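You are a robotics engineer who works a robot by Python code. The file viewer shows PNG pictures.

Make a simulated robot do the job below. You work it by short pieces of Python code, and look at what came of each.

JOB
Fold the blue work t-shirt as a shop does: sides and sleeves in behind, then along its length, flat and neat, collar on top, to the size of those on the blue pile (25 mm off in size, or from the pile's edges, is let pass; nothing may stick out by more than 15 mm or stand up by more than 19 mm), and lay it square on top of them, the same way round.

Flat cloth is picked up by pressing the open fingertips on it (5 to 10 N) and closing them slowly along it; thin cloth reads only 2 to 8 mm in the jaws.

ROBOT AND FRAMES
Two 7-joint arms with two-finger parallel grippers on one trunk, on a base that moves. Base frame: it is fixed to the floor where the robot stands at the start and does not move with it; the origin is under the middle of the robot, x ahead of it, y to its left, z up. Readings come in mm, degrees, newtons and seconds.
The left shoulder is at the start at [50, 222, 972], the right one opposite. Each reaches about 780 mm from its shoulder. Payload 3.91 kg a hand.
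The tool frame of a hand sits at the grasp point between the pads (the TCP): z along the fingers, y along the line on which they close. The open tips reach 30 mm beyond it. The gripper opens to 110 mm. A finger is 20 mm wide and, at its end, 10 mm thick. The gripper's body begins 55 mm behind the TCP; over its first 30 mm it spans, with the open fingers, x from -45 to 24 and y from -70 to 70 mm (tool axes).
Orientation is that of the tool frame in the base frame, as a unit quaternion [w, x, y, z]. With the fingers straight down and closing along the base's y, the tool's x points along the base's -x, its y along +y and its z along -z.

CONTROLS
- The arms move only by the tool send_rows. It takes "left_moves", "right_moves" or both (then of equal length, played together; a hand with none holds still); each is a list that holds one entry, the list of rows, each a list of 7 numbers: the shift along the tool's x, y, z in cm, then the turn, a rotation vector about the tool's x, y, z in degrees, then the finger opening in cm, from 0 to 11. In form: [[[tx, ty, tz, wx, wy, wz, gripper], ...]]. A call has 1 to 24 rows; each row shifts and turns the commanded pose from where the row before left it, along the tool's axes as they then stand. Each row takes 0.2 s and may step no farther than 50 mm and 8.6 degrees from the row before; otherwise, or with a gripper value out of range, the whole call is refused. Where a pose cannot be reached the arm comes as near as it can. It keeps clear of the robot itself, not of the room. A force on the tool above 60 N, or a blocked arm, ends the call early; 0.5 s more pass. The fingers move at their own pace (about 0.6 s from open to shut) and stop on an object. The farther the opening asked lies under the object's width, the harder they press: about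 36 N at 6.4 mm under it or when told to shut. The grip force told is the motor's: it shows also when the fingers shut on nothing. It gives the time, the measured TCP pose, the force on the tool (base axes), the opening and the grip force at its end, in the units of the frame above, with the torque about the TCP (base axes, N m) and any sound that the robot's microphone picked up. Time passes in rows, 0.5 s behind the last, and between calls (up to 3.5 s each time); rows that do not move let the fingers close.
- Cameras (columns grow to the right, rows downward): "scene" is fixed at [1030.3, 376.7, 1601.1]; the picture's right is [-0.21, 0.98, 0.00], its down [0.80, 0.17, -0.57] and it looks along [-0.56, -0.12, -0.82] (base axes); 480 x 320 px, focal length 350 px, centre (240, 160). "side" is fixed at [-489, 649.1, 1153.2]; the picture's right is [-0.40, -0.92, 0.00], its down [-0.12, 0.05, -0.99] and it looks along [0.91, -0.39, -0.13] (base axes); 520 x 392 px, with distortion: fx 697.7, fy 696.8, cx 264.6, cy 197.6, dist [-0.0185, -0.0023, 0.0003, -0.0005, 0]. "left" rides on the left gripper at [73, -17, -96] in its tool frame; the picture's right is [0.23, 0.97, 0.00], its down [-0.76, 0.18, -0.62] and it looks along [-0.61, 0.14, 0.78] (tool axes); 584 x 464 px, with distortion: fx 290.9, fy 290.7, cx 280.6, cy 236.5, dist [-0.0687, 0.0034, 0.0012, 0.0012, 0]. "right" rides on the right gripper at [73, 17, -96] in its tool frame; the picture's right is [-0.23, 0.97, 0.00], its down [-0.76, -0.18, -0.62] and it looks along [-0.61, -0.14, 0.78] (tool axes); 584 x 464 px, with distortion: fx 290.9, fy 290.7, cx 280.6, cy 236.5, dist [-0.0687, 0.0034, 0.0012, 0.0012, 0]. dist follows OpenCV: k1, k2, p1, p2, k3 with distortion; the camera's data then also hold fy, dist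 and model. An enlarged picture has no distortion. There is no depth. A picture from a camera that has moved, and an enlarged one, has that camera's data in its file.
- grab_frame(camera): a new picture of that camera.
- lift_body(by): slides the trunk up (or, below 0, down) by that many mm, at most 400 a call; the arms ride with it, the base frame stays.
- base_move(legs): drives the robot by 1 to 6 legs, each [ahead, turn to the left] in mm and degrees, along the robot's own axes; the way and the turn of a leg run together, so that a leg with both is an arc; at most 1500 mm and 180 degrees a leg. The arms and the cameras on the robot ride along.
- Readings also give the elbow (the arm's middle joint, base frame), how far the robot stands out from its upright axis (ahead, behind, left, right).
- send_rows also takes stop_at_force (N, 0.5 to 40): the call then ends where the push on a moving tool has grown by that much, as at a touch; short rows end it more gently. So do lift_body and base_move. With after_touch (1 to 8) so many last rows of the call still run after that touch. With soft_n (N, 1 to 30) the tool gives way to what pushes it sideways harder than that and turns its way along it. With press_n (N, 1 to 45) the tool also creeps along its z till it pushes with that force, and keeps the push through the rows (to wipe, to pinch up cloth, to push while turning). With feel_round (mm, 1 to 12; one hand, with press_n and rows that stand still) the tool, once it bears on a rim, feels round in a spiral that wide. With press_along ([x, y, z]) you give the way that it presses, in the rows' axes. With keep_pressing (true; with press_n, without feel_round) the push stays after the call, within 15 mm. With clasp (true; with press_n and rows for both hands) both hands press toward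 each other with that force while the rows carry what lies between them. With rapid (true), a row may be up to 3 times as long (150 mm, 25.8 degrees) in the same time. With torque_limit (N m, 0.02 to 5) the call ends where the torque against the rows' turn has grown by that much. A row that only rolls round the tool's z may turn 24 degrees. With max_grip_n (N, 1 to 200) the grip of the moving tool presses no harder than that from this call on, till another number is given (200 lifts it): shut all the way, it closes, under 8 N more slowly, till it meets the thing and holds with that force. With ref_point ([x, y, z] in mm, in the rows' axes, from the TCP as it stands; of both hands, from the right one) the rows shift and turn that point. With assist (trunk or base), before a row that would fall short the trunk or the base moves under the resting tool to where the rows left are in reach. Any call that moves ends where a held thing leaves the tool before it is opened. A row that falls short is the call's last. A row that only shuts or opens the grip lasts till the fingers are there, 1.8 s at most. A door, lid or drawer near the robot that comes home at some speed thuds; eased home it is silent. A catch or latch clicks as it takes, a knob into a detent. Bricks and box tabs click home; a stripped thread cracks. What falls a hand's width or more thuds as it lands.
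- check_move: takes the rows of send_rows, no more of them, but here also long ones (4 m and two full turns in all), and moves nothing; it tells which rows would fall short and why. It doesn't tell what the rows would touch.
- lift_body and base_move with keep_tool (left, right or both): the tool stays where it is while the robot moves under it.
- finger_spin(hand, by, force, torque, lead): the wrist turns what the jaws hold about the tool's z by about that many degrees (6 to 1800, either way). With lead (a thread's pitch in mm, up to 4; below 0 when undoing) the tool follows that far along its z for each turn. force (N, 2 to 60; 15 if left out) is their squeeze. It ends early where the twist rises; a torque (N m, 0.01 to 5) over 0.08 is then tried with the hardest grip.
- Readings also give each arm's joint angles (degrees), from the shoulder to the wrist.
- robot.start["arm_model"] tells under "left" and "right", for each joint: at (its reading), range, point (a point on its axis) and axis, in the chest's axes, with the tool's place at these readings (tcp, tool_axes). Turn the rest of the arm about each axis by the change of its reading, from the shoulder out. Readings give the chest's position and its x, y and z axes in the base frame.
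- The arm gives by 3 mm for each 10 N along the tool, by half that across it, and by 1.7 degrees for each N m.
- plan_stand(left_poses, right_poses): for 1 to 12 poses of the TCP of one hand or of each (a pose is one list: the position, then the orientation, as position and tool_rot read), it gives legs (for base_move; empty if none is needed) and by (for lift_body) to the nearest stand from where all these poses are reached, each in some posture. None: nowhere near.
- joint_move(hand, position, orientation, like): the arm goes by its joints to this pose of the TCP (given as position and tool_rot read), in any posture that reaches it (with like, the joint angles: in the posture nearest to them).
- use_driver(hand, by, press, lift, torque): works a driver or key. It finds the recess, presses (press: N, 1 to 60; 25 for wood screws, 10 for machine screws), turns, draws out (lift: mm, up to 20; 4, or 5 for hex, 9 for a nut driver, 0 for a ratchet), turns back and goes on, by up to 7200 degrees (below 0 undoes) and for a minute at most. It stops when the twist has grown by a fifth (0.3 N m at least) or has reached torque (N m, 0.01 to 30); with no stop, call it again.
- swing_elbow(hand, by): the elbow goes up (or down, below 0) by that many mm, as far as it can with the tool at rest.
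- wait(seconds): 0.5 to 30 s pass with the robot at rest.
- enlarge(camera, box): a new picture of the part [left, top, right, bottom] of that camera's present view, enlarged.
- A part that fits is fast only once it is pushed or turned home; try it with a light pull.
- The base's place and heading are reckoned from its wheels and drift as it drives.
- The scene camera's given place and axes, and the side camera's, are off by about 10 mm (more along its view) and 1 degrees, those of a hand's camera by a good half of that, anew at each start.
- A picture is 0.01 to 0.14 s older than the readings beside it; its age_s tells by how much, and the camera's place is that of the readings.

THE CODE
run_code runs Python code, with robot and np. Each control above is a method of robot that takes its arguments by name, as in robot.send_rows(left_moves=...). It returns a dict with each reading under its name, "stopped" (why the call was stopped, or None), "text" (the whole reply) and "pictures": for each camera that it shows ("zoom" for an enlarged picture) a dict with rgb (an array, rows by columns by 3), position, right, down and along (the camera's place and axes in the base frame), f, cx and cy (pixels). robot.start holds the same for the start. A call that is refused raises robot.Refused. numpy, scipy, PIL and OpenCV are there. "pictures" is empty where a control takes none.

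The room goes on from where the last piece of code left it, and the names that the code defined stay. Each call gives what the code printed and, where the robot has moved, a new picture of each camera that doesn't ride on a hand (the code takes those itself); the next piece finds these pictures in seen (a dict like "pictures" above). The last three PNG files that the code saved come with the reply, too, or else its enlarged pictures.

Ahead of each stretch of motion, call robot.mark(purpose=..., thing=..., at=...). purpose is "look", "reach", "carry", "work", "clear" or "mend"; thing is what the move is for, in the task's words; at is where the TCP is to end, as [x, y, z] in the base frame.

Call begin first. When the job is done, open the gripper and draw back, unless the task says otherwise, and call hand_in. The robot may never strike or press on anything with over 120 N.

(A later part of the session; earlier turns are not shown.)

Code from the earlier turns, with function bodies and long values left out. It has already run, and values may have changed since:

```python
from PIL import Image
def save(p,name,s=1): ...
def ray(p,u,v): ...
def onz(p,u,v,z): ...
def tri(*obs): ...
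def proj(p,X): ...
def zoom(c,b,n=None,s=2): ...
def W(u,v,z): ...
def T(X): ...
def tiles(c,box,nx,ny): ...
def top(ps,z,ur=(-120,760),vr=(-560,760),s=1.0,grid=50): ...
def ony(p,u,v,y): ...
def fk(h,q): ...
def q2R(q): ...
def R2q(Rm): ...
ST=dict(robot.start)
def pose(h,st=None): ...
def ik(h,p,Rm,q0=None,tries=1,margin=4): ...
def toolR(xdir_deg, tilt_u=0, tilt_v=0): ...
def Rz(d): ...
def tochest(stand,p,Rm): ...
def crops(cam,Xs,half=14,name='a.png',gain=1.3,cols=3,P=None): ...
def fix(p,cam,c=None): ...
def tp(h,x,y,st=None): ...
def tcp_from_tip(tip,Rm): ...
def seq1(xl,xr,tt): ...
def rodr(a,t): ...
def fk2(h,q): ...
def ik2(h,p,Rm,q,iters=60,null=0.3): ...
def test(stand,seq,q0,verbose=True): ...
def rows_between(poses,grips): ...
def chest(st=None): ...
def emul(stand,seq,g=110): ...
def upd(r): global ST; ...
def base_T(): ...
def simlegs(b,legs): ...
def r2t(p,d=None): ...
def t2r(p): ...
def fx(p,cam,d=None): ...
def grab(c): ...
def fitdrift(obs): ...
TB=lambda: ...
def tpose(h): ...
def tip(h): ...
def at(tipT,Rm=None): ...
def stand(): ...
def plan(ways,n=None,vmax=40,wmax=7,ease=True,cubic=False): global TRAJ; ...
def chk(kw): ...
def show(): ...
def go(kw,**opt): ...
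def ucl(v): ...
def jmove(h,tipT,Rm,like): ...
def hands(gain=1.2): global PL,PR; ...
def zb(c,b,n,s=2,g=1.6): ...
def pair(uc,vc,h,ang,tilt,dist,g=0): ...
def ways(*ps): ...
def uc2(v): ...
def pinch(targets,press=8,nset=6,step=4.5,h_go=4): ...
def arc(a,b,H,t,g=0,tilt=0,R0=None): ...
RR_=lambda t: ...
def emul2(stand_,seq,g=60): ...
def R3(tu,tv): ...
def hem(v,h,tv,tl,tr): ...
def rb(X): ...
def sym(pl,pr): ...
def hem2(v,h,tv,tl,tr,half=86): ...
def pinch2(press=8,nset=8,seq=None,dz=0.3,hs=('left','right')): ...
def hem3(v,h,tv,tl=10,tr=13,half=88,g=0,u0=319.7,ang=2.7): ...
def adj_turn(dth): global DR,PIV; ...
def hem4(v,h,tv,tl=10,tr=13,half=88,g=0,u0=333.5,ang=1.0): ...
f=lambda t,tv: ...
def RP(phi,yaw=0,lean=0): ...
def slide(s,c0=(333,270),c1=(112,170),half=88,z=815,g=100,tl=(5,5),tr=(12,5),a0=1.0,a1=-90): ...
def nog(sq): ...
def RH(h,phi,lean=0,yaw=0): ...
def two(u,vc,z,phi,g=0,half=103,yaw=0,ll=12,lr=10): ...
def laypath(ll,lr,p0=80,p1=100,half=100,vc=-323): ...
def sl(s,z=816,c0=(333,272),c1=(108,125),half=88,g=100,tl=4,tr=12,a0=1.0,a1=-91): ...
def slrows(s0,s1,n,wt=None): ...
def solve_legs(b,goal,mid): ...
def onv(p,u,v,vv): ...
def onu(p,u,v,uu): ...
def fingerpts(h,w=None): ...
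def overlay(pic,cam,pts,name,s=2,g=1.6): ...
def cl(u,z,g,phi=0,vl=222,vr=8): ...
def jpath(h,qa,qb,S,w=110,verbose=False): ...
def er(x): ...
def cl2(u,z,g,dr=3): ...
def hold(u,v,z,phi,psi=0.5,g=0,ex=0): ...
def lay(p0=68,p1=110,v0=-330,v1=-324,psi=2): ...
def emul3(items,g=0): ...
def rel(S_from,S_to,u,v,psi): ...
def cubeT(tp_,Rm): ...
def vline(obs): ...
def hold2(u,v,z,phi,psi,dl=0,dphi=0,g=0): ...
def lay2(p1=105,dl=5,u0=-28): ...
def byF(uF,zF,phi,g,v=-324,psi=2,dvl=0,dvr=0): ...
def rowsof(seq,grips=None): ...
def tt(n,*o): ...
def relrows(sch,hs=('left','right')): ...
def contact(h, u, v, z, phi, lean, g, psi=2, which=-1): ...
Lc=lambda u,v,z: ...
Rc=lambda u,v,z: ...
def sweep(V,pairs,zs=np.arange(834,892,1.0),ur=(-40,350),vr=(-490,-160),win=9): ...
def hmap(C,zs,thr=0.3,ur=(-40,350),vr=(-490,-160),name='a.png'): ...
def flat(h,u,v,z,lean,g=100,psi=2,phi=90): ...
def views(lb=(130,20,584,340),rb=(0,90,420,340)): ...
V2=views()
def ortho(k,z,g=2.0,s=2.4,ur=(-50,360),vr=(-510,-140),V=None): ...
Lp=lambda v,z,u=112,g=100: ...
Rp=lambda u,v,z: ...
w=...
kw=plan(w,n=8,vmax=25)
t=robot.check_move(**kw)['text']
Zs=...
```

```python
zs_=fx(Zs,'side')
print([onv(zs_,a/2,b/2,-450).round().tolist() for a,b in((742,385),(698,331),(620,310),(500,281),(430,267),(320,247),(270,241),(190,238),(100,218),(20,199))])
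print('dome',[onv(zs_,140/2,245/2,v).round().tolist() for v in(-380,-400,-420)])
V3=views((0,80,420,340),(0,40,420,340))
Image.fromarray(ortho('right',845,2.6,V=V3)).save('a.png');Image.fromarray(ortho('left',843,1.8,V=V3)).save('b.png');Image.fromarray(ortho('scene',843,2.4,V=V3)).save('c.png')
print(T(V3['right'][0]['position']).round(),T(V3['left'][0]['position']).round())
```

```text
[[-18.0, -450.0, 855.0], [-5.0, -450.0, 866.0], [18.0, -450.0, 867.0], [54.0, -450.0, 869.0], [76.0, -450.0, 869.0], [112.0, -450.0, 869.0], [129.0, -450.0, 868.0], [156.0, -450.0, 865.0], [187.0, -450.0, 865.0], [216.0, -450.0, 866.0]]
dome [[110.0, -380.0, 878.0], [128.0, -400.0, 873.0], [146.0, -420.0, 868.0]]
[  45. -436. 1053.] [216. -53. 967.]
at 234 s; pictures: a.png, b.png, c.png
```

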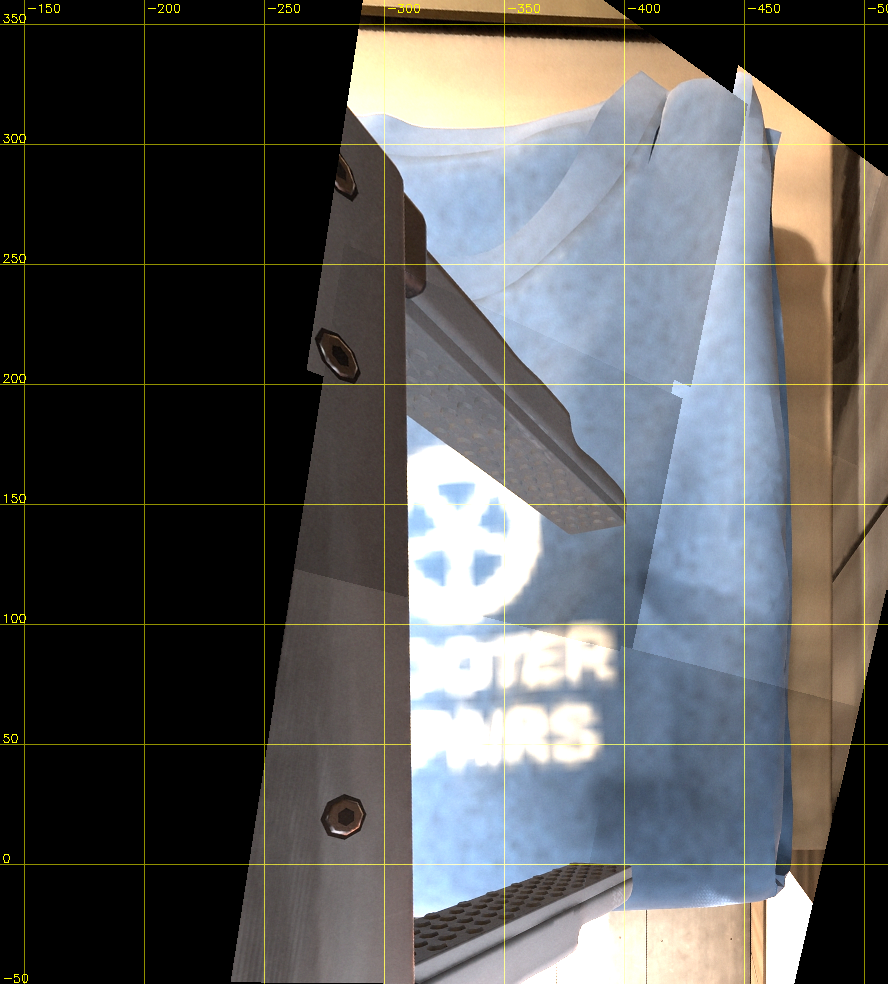

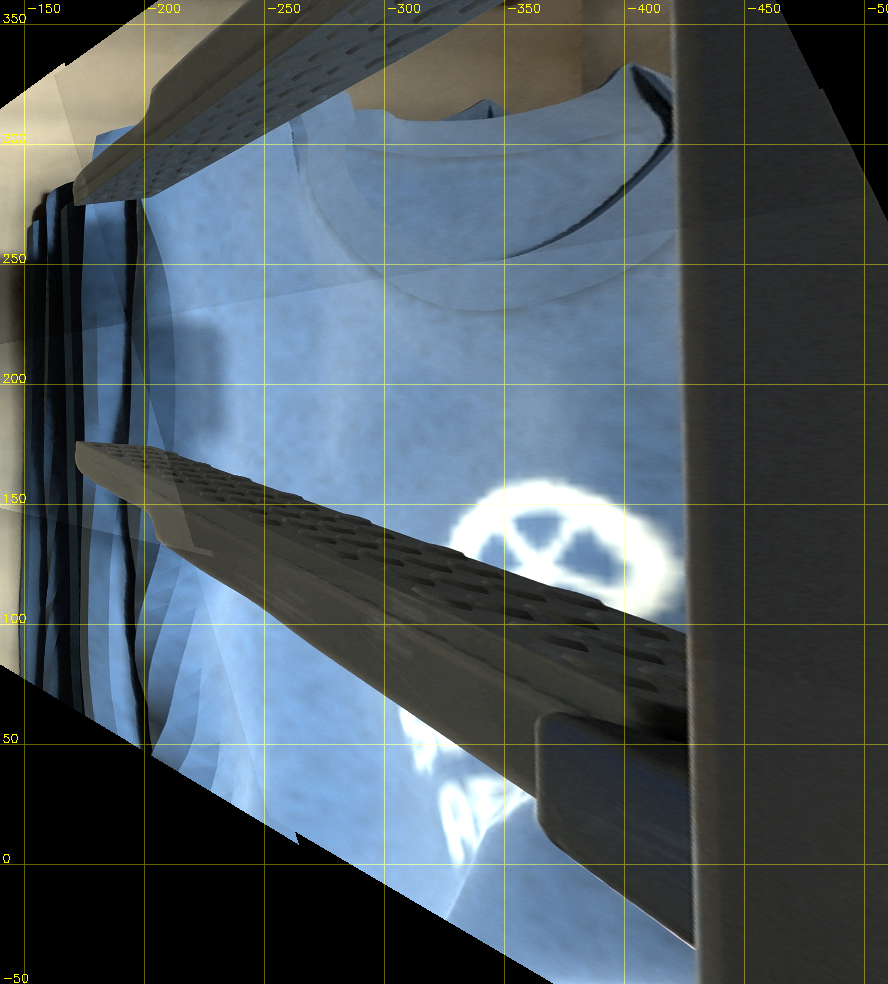

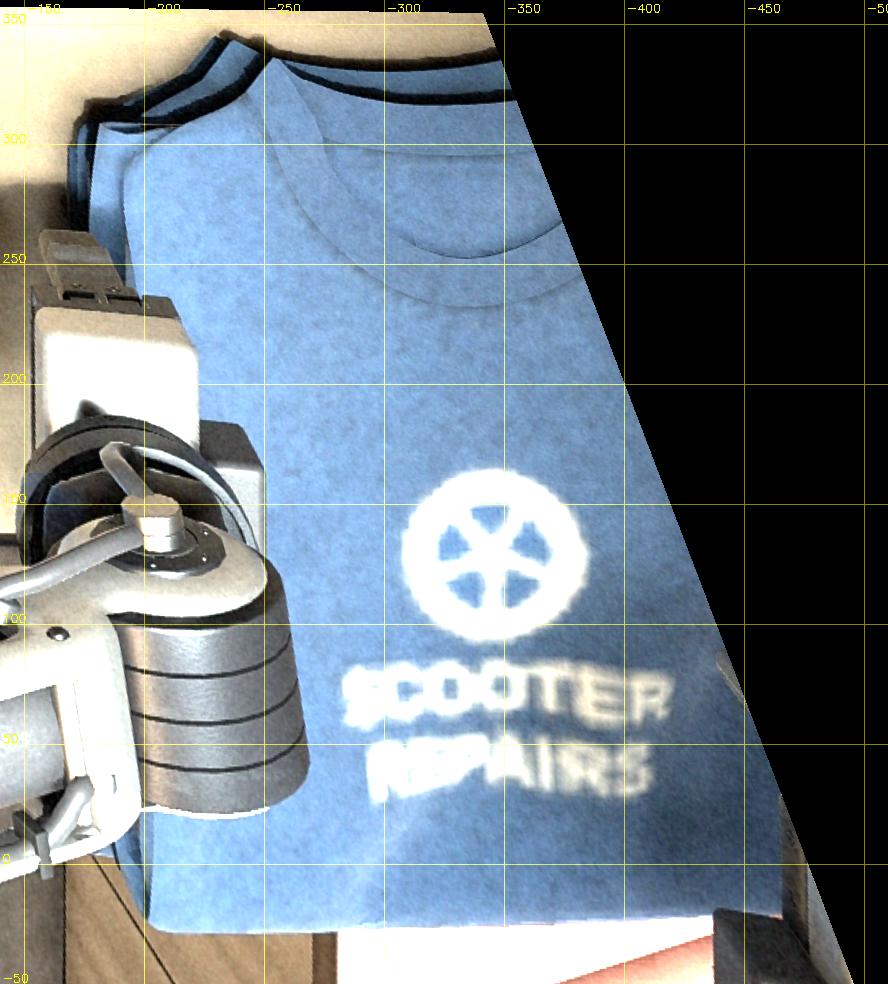

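```python
w={'left':[flat('left',170,-175,905,17,92,psi=0.5),flat('left',103,-207,912,17,100,psi=0.5)]}
kw=plan(w,n=7,cubic=True);t=robot.check_move(**kw)['text'];print(t)
if 'every row' in t:
    robot.mark(purpose='reach',thing='left edge of the blue t-shirt',at=at((103,-207,852),RH('left',90,17)))
    go(kw)
    V4=views((60,10,540,340),(0,40,420,340))
    Image.fromarray(ortho('left',843,1.8,s=3.2,ur=(-40,330),vr=(-300,-140),V=V4)).save('b.png')
    C,zs=sweep(V4,[('left','right'),('left','scene'),('right','scene')],win=8)
    H=hmap(C,zs,thr=0.35)
    Image.fromarray(np.hstack([ortho('left',843,1.8,s=3.2,ur=(-40,330),vr=(-260,-150),V=V) for V in(V2,V4)]+[ortho('scene',843,2.4,s=3.2,ur=(-40,330),vr=(-260,-150),V=V) for V in(V2,V4)])).save('b.png')
    hands(1.7);Image.open('a.png').save('c.png');H=hmap(C,zs,thr=2) if False else H
    Image.fromarray(np.hstack([ortho('left',843,1.8,s=3.2,ur=(-40,330),vr=(-260,-150),V=V) for V in(V2,V4)]+[ortho('scene',843,2.4,s=3.2,ur=(-40,330),vr=(-260,-150),V=V) for V in(V2,V4)])).save('b.png')
```

```text
left rows 7 max step 26 mm 0.4 deg
every row is in reach
TEXT ["left joints allow a turn about the tool's z of: [190.0, -170.0]"]
left tip [ 102.3 -207.2  912.7] z-axis [ 0.   -0.29 -0.96] w 99.1 gf 0.0 F [ 0.1  0.2 -0.5] q [85.4, -13.4, -102.3, 78.0, 82.6, -61.7, 18.0] elbow [ 158.  134. 1183.]
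right tip [  61.6 -401.8  903.3] z-axis [ 0.   -0.31 -0.95] w 99.8 gf 0.1 F [1.1 0.5 1.6] q [78.6, 78.6, -97.4, 117.9, 62.8, -83.5, -60.2] elbow [-193. -444. 1192.]
stand [-197.8   81.4  -13.5  238.1] t 235.5 stopped None
u\v  -190 -210 -230 -250 -270 -290 -310 -330 -350 -370 -390 -410 -430 -450
 320    .    .    .  851    .    .    .    .    .    .    .    .    .    .
 300  851  852  852  851    .  843  843  843    .    .    .    .    .    .
 280  848  853  852  850  847    .  843  852    .    .    .    .  858  863
 260  850  854  853    .  847  845    .    .    .  852  879    .    .    .
 240  842  855  853  852    .  845    .    .  856  866  855    .    .    .
 220  844  855  853  852  850    .    .    .  839  850    .  855    .    .
 200  844  856  852  852    .  842    .    .  850  843    .    .    .    .
 180  834  856  852  851  850  850  851  852  851  854  866  839    .    .
 160  843  858  852  851  851  851  851    .    .    .    .    .    .  835
 140  859  858  853  853  852  851    .    .    .  859  848    .    .    .
 120  859  857  855    .  853  851    .    .    .  848    .  834    .    .
 100  856  856  855    .  852  851  850    .    .  859    .  868  853    .
  80  857  857  855    .    .    .    .    .    .    .    .    .    .    .
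  60  857  859  855    .    .    .    .    .    .    .    .    .    .    .
  40  838  857  856    .    .    .    .  859  861  864  864  864  862    .
  20  834  854  854    .    .    .    .  858  861  866  867    .    .  864
   0  860  853  857    .    .    .    .  862  870  850  853  860  865    .
median 853.0 pcts [843.  850.  858.  867.5 885. ]
at 236 s; pictures: scene, side, a.png, c.png, b.png
```

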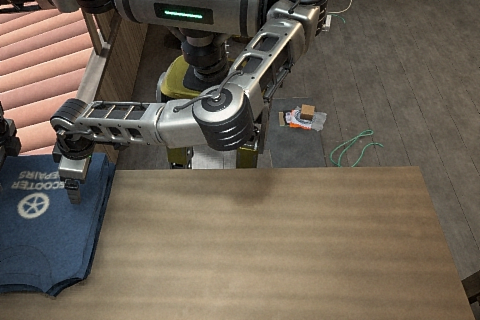

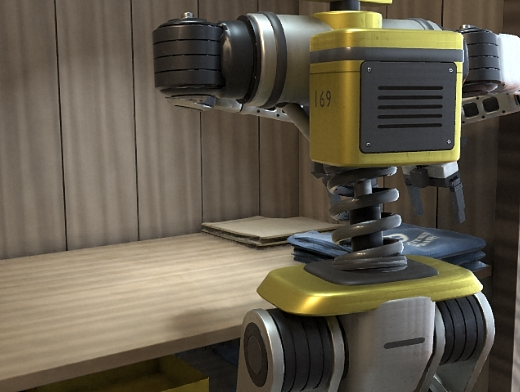

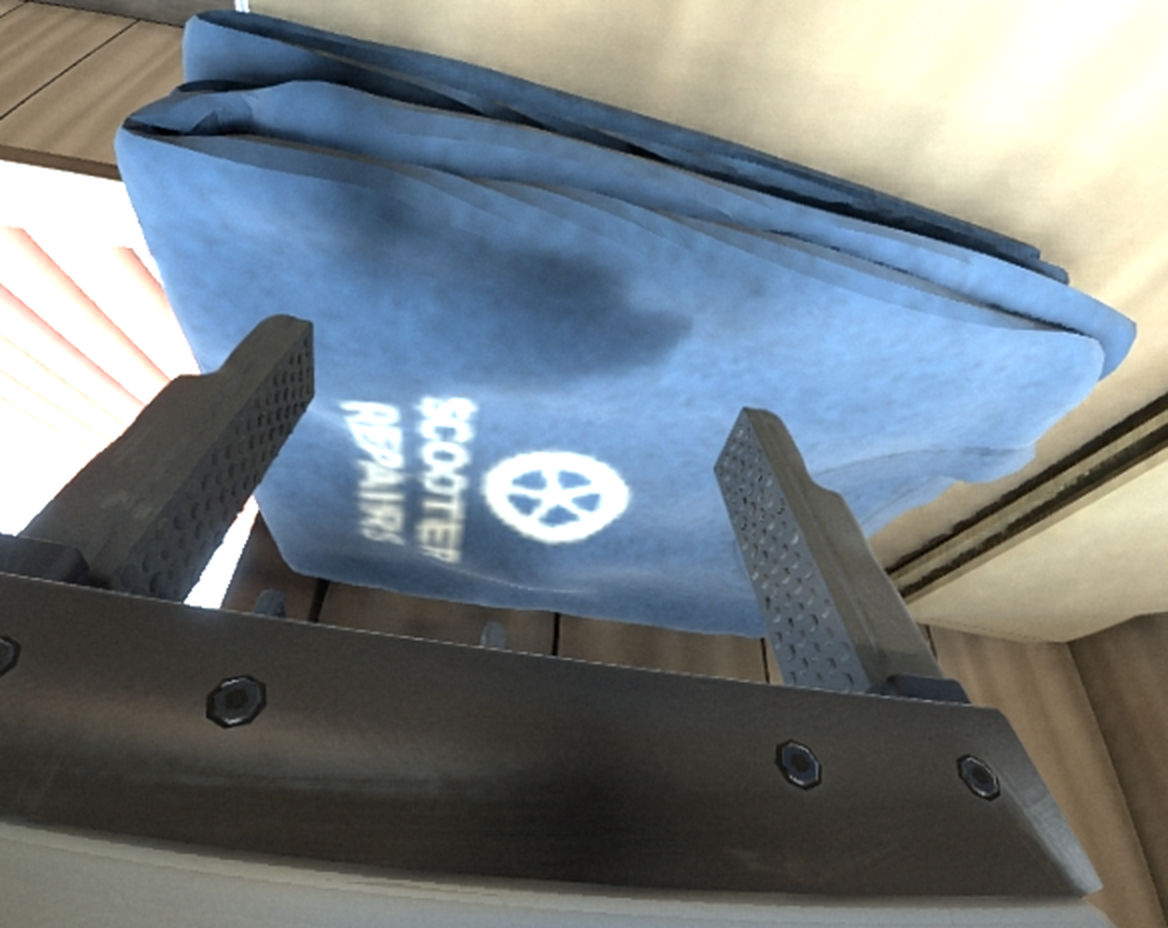

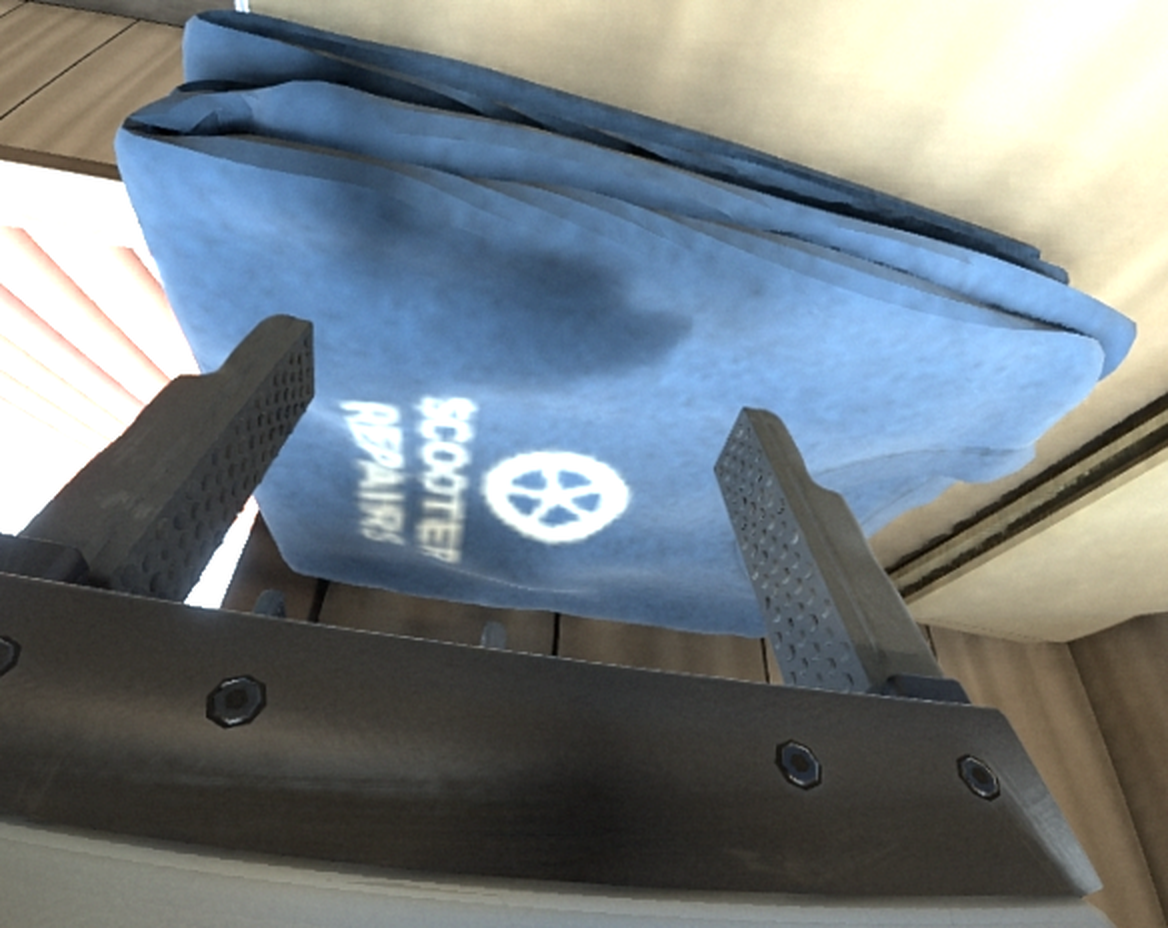

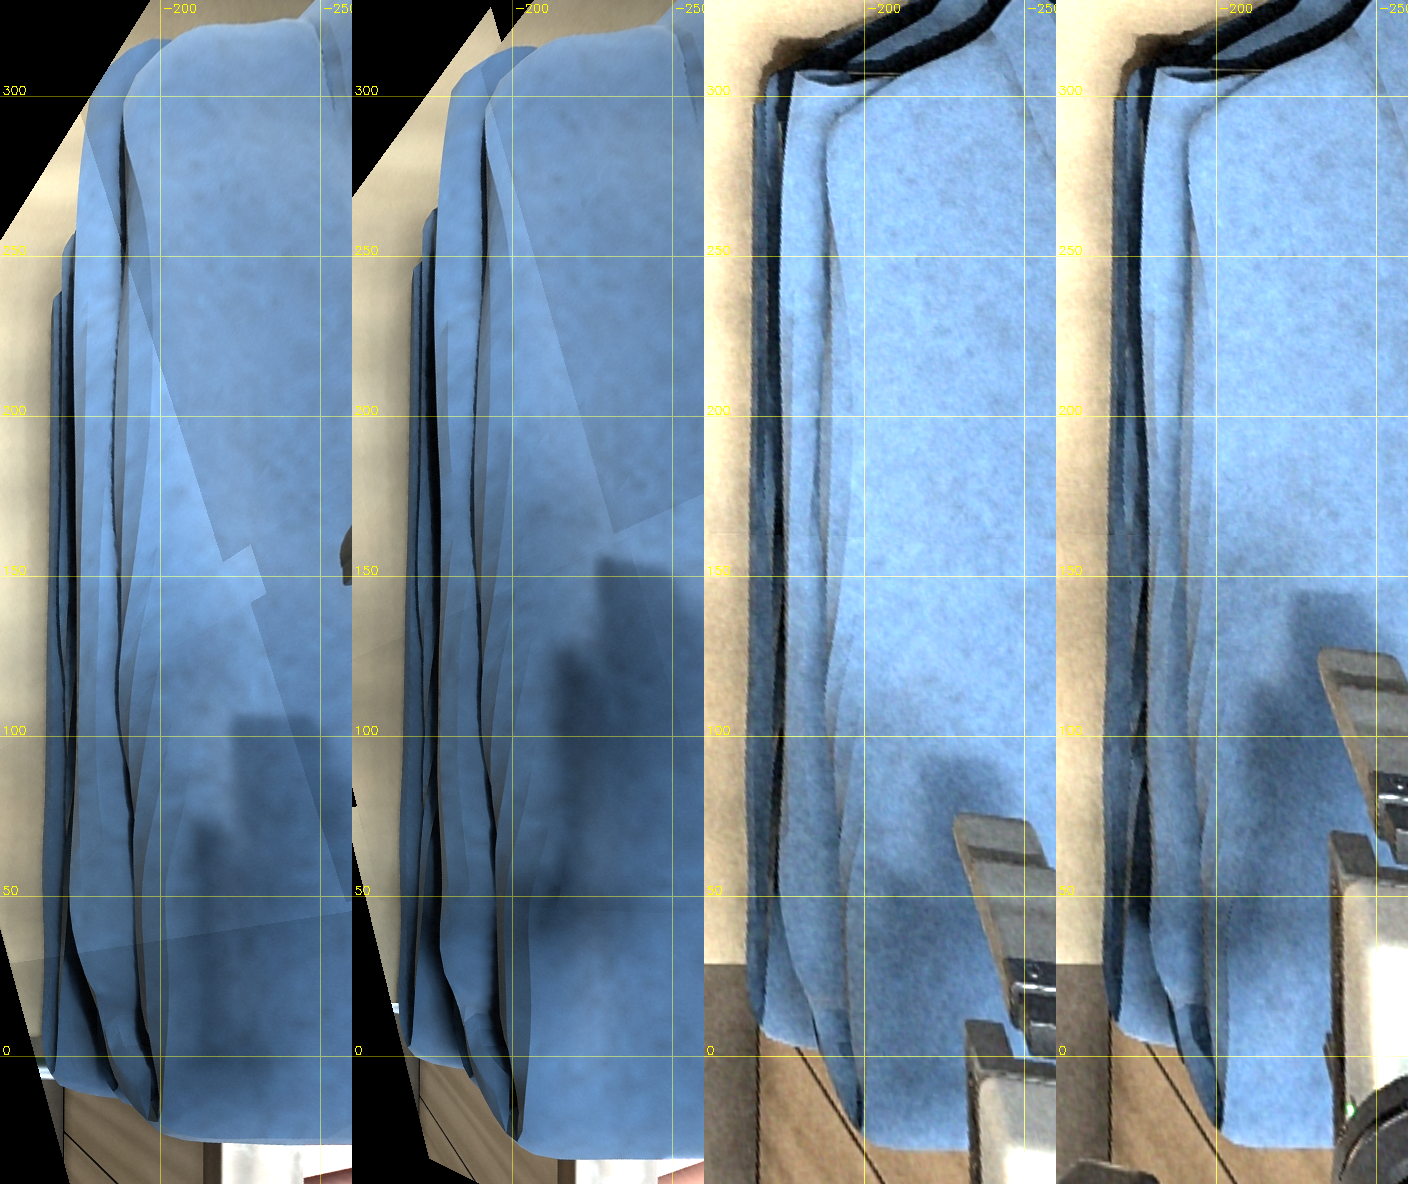

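```python
import inspect
print(tip('left'),tip('right'))
hands()
```

```text
[ 102.29523391 -207.19216626  912.72583596] [  61.56293133 -401.75838543  903.27999592]
at 236 s; pictures: a.png, b.png
```

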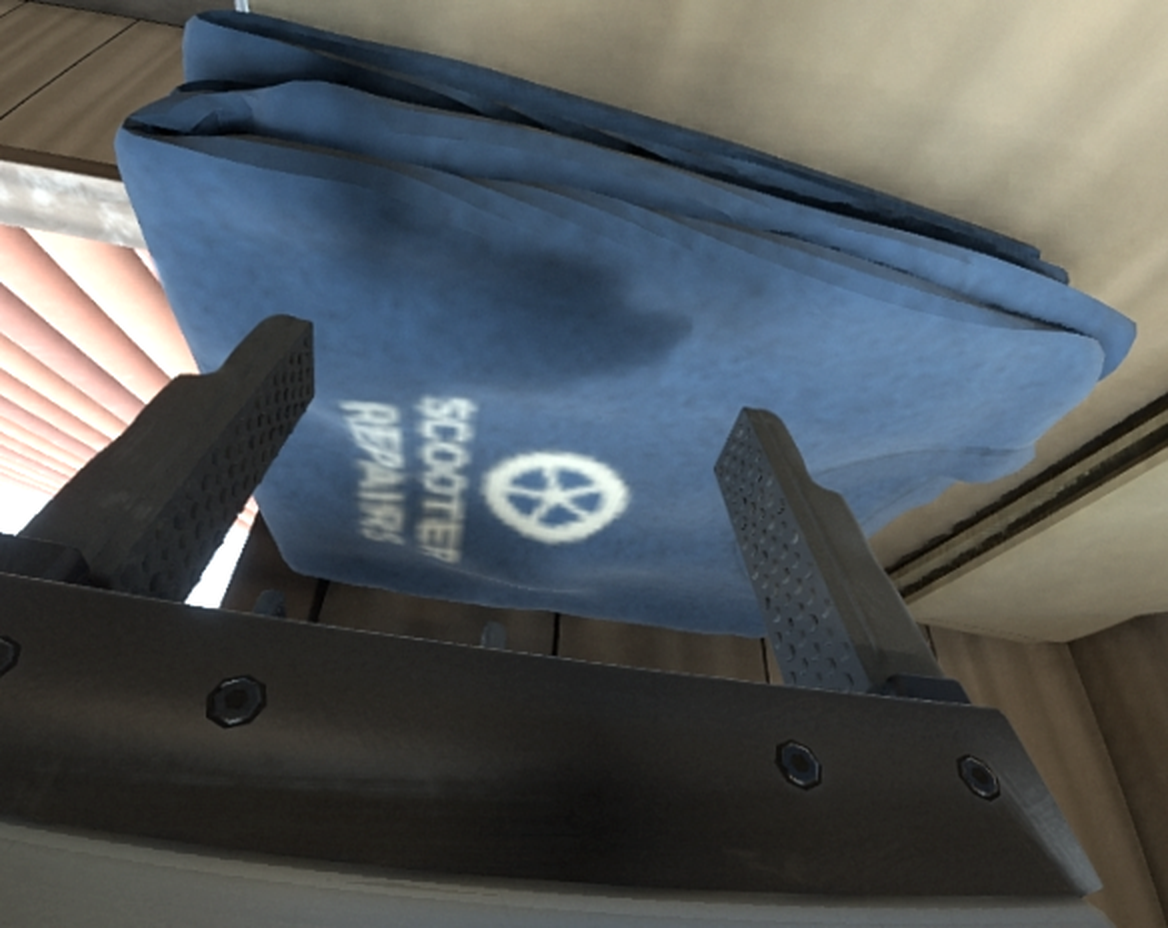

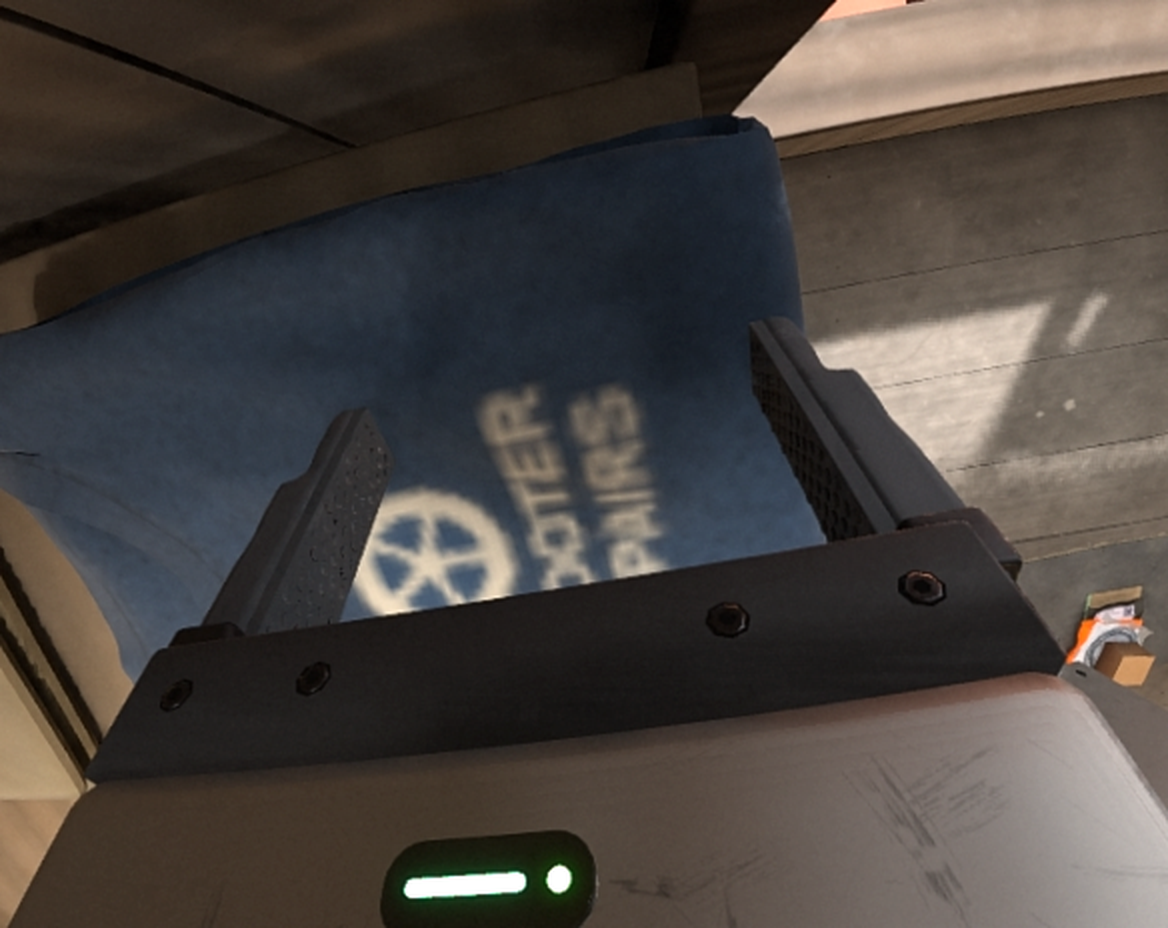

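```python
V2=views()
C,zs=sweep(V2,[('left','right'),('left','scene'),('right','scene')])
H=hmap(C,zs)
zb('side',[400,200,520,290],'b.png',2,1.6)
zb('scene',[0,140,125,300],'c.png',2,1.4)
```

```text
u\v  -190 -210 -230 -250 -270 -290 -310 -330 -350 -370 -390 -410 -430 -450
 320    .    .    .  851    .    .    .    .    .    .    .    .    .    .
 300  851  852  852  851    .  843  843    .    .    .    .    .    .    .
 280  850  853  852  850  847    .  843    .    .  837    .  857  871    .
 260  849  854  853  851  847  845    .    .    .  839  854    .    .    .
 240  842  855  853  852    .  845    .    .  856  865  845    .    .    .
 220  844  855  853  852  850    .    .    .  848  850    .  855    .    .
 200  844  855  852  852    .    .  851  851  849  843  855    .    .  867
 180  835    .  852  851  850  850  851  851  851  853  866  879    .    .
 160  845  857  853  852  851  851  851    .    .    .  873  856    .    .
 140  859  858  853  853  852  851  849    .  883  859  840  840    .    .
 120  859  857  855    .  853  851  851    .    .  849  862  853    .    .
 100  857  857  855    .  852  851  850    .    .  851    .    .    .    .
  80  857  857  855    .    .    .    .    .    .    .    .  862    .    .
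  60  853  858  854    .    .    .    .    .    .    .    .    .    .    .
  40  837  857  854    .    .    .    .  854  856  866  866    .    .  848
  20  834  856  854    .    .    .  868  858  861  866  867    .  850  847
   0    .  857  853    .    .    .    .  862  863  850  850  862  865    .
median 853.0 pcts [844. 850. 858. 868. 886.]
at 236 s; pictures: a.png, b.png, c.png
```

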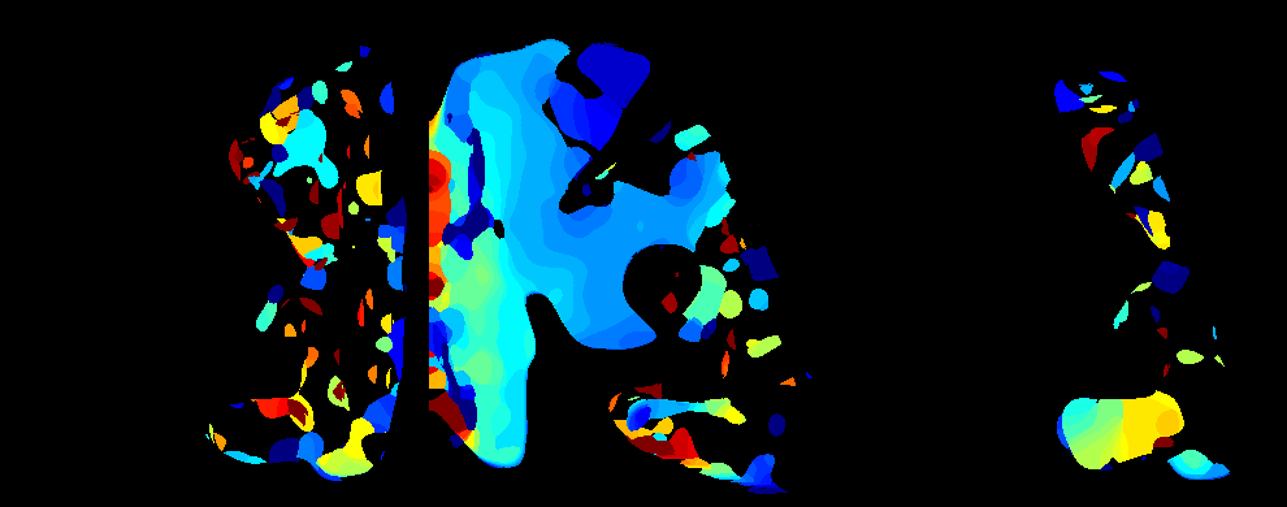

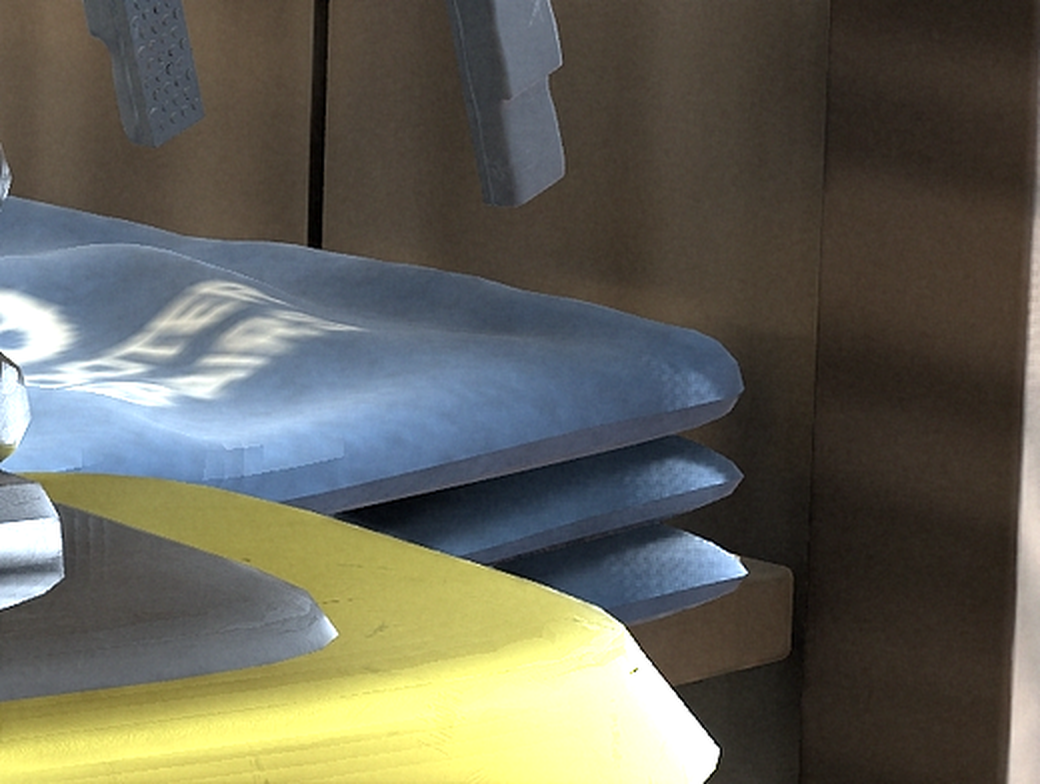

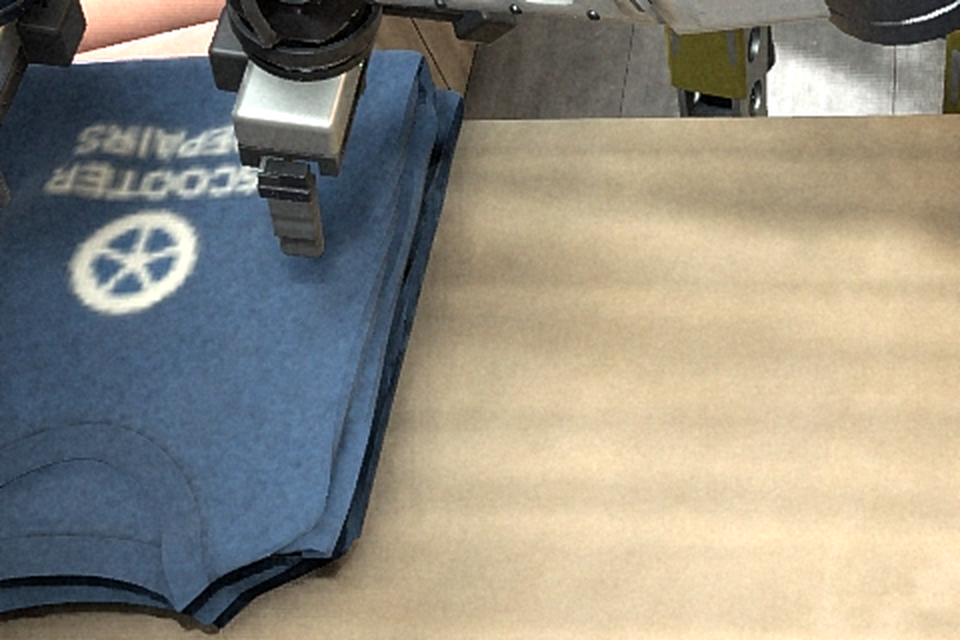

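```python
ps=zoom('side',[400,200,520,290])
print(np.array(ps['rgb']).shape)
for vv in(-360,-380,-400,-420):
    print(vv,onv(ps,60,122,vv),onv(ps,110,140,vv),onv(ps,10,130,vv))
print('far edge')
for px in[(5,100),(100,118),(180,128),(260,142),(350,168)]:
    print(onv(ps,*px,-450))
Image.fromarray(np.hstack([ortho('left',860,1.5),ortho('right',860,3)])).save('a.png')
```

```text
(392, 520, 3)
-360 [ 106.2 -360.   892.1] [  73.9 -360.   888.1] [ 139.1 -360.   883.2]
-380 [ 124.5 -380.   887.4] [  91.6 -380.   883.2] [ 158.1 -380.   878.3]
-400 [ 142.8 -400.   882.6] [ 109.3 -400.   878.4] [ 177.  -400.   873.4]
-420 [ 161.2 -420.   877.8] [ 127.1 -420.   873.5] [ 196.  -420.   868.4]
far edge
[ 228.6 -450.   876.9]
[ 161.  -450.   876.9]
[ 107.6 -450.   879.5]
[  57. -450.  880.]
[   3.  -450.   875.5]
at 236 s; pictures: a.png
```

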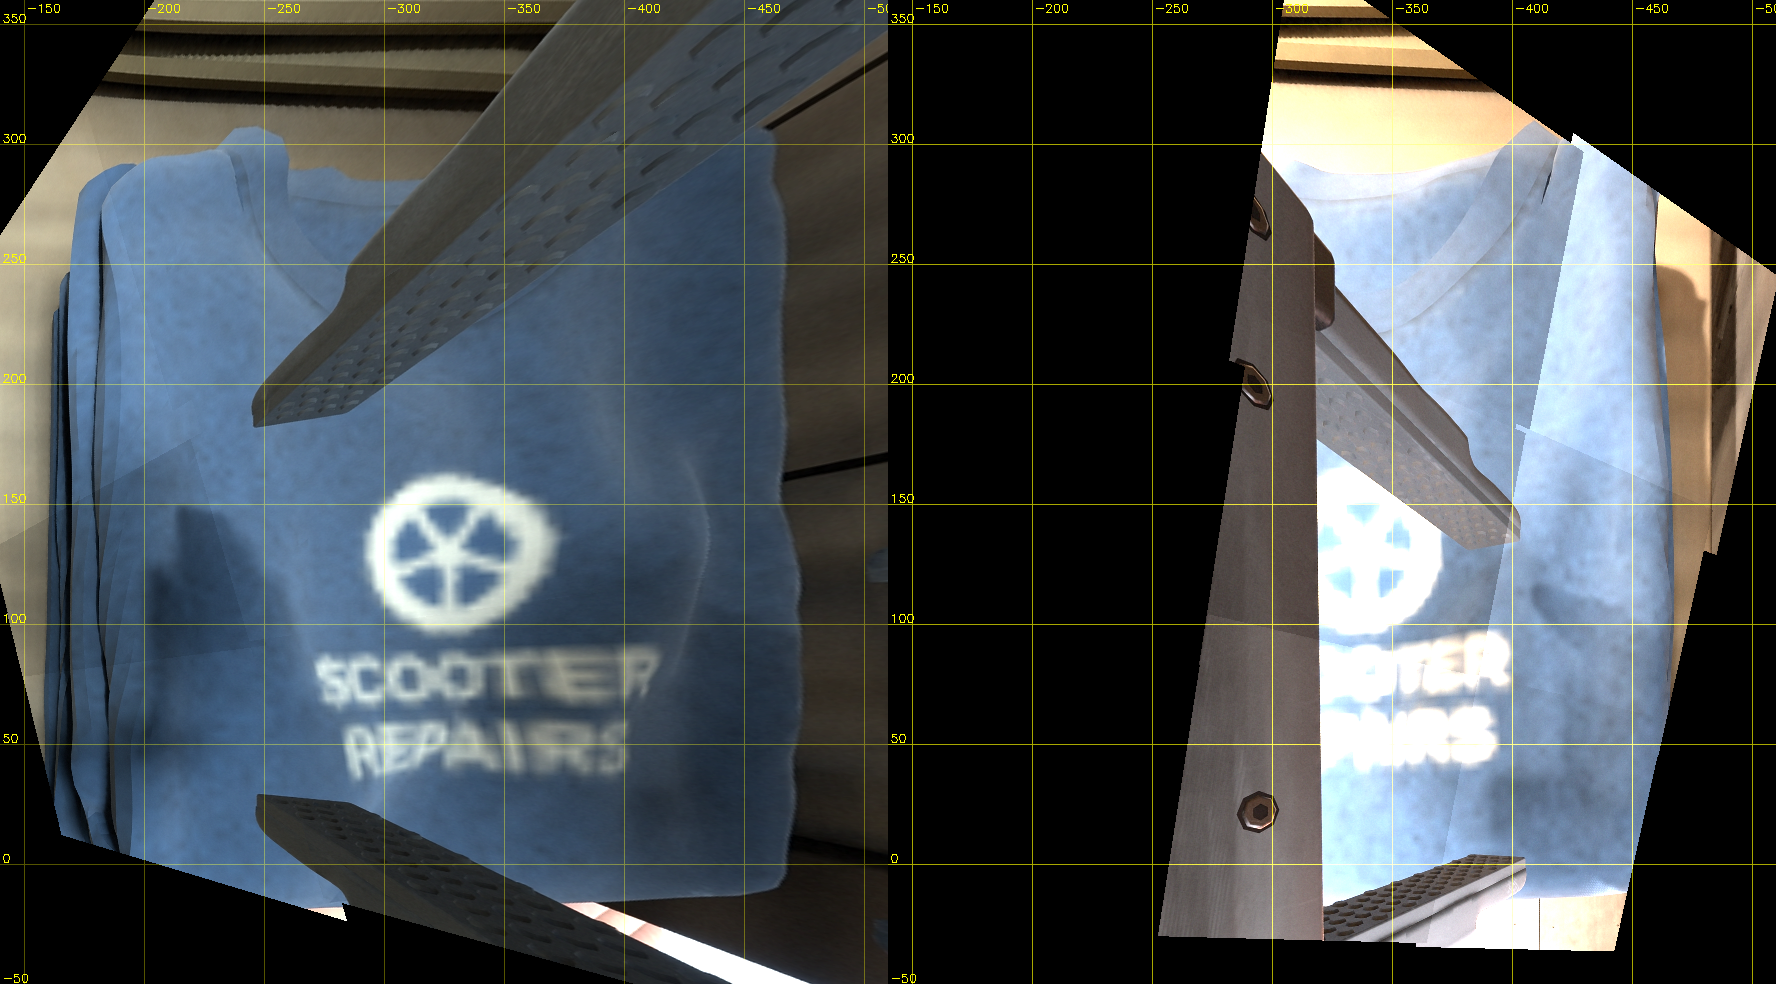

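```python
pf=fx(ps,'side')
for p in(ps,pf):
    print('tips',onv(p,80,72,-402),onv(p,255,102,-402))
    print('dome',[onv(p,60,122,vv) for vv in(-370,-385,-400)])
    print('edge',[onv(p,*px,-450) for px in[(5,100),(100,118),(180,128),(260,142),(350,168)]])
PLf=grab('left')
for px in[(300,292),(280,297)]: print(px)
```

```text
tips [ 132.2 -402.   909.6] [  22.2 -402.   909.8]
dome [array([ 115.3, -370. ,  889.7]), array([ 129.1, -385. ,  886.2]), array([ 142.8, -400. ,  882.6])]
edge [array([ 228.6, -450. ,  876.9]), array([ 161. , -450. ,  876.9]), array([ 107.6, -450. ,  879.5]), array([  57., -450.,  880.]), array([   3. , -450. ,  875.5])]
tips [ 123.6 -402.   899.1] [  13.5 -402.   899.7]
dome [array([ 107. , -370. ,  879.6]), array([ 120.7, -385. ,  875.8]), array([ 134.4, -400. ,  872. ])]
edge [array([ 219.8, -450. ,  865.4]), array([ 152.3, -450. ,  865.6]), array([  98.9, -450. ,  868.4]), array([  48.3, -450. ,  869.1]), array([  -5.7, -450. ,  864.7])]
(300, 292)
(280, 297)
at 236 s; pictures: none, as the robot has not moved
```

```python
wl=[flat('left',114,-207,872,15,psi=0.5),flat('left',118,-207,854,14,psi=0.5)]
wr=[Rp(66,-396,880),Rp(67,-394,854)]
kw=plan({'left':wl,'right':wr},n=7)
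print(robot.check_move(**kw)['text'][:600])
print(min(cubeT(p,R)[:,1].min() for p,R in TRAJ['right']))
show()
```

```text
left rows 7 max step 13 mm 0.6 deg
right rows 7 max step 11 mm 0.0 deg
every row is in reach
-456.71483698301404
left tip [ 102.3 -207.2  912.7] z-axis [ 0.   -0.29 -0.96] w 99.1 gf 0.0 F [ 0.1  0.2 -0.5] q [85.4, -13.4, -102.3, 78.0, 82.6, -61.7, 18.0] elbow [ 158.  134. 1183.]
right tip [  61.6 -401.8  903.3] z-axis [ 0.   -0.31 -0.95] w 99.8 gf 0.1 F [1.1 0.5 1.6] q [78.6, 78.6, -97.4, 117.9, 62.8, -83.5, -60.2] elbow [-193. -444. 1192.]
stand [-197.8   81.4  -13.5  238.1] t 235.5 stopped None
at 236 s; pictures: scene, side
```

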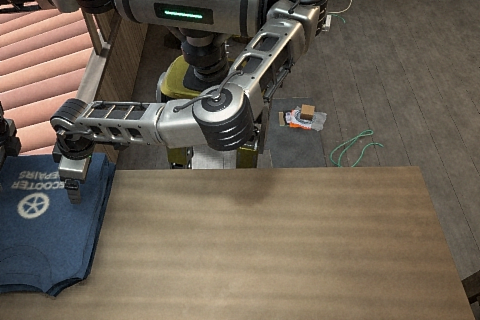

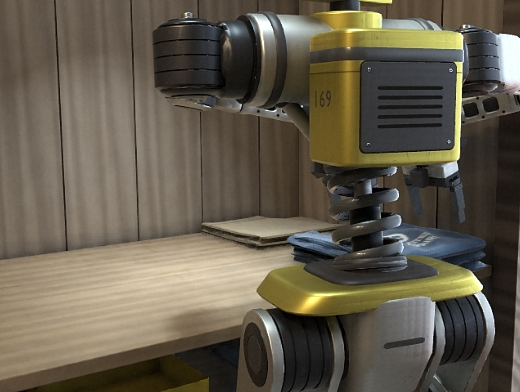

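```python
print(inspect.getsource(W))
robot.mark(purpose='work',thing='blue work t-shirt (press the dome and fold flat)',at=[float(x) for x in W(*at(wr[-1][0],wr[-1][1]))] if False else [float(x) for x in W(wr[-1][0]-30*wr[-1][1][:,2])])
for h in('left','right'):
    kw[h+'_moves'][0]+= [[0,0,0,0,0,0,10]]*2
r=go(kw)
hands(1.4)
zb('side',[400,200,520,290],'c.png',2,1.6)
```

```text
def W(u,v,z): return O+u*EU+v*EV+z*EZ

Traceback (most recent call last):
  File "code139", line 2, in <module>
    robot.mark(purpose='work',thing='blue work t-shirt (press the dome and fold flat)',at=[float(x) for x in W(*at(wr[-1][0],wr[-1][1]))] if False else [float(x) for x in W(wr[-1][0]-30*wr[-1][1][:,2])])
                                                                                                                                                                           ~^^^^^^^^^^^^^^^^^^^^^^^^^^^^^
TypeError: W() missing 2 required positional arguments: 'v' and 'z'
at 236 s; pictures: none, as the robot has not moved
```

```python
print(at(wr[-1][0],wr[-1][1])); print(ST['right_position'] if 'right_position' in ST else [k for k in ST]); print(len(kw['left_moves'][0]))
```

```text
[675.0, -257.0, 883.0]
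[671.2, -265.4, 931.8]
7
at 236 s; pictures: none, as the robot has not moved
```

```python
robot.mark(purpose='work',thing='blue work t-shirt (press the dome and fold flat)',at=at(wr[-1][0],wr[-1][1]))
for h in('left','right'):
    kw[h+'_moves'][0]+= [[0,0,0,0,0,0,10]]*2
r=go(kw)
hands(1.4)
zb('side',[400,200,520,290],'c.png',2,1.6)
```

```text
TEXT ["left joints allow a turn about the tool's z of: [180.0, -160.0]", "right joints allow a turn about the tool's z of: [230.0, -120.0]"]
left tip [ 118.7 -207.1  853.7] z-axis [-0.   -0.25 -0.97] w 99.1 gf 0.0 F [-1.4  0.9 -0.6] q [79.2, -16.7, -107.2, 67.2, 83.0, -59.2, 11.2] elbow [ 144.  122. 1152.]
right tip [  67.5 -393.5  854.6] z-axis [ 0.01 -0.3  -0.95] w 99.8 gf 0.1 F [2.9 0.6 4.3] q [72.8, 74.1, -99.8, 113.7, 58.5, -77.3, -56.9] elbow [-173. -441. 1177.]
stand [-197.8   81.7  -13.5  237.7] t 237.6 stopped None
at 238 s; pictures: scene, side, a.png, b.png, c.png
```

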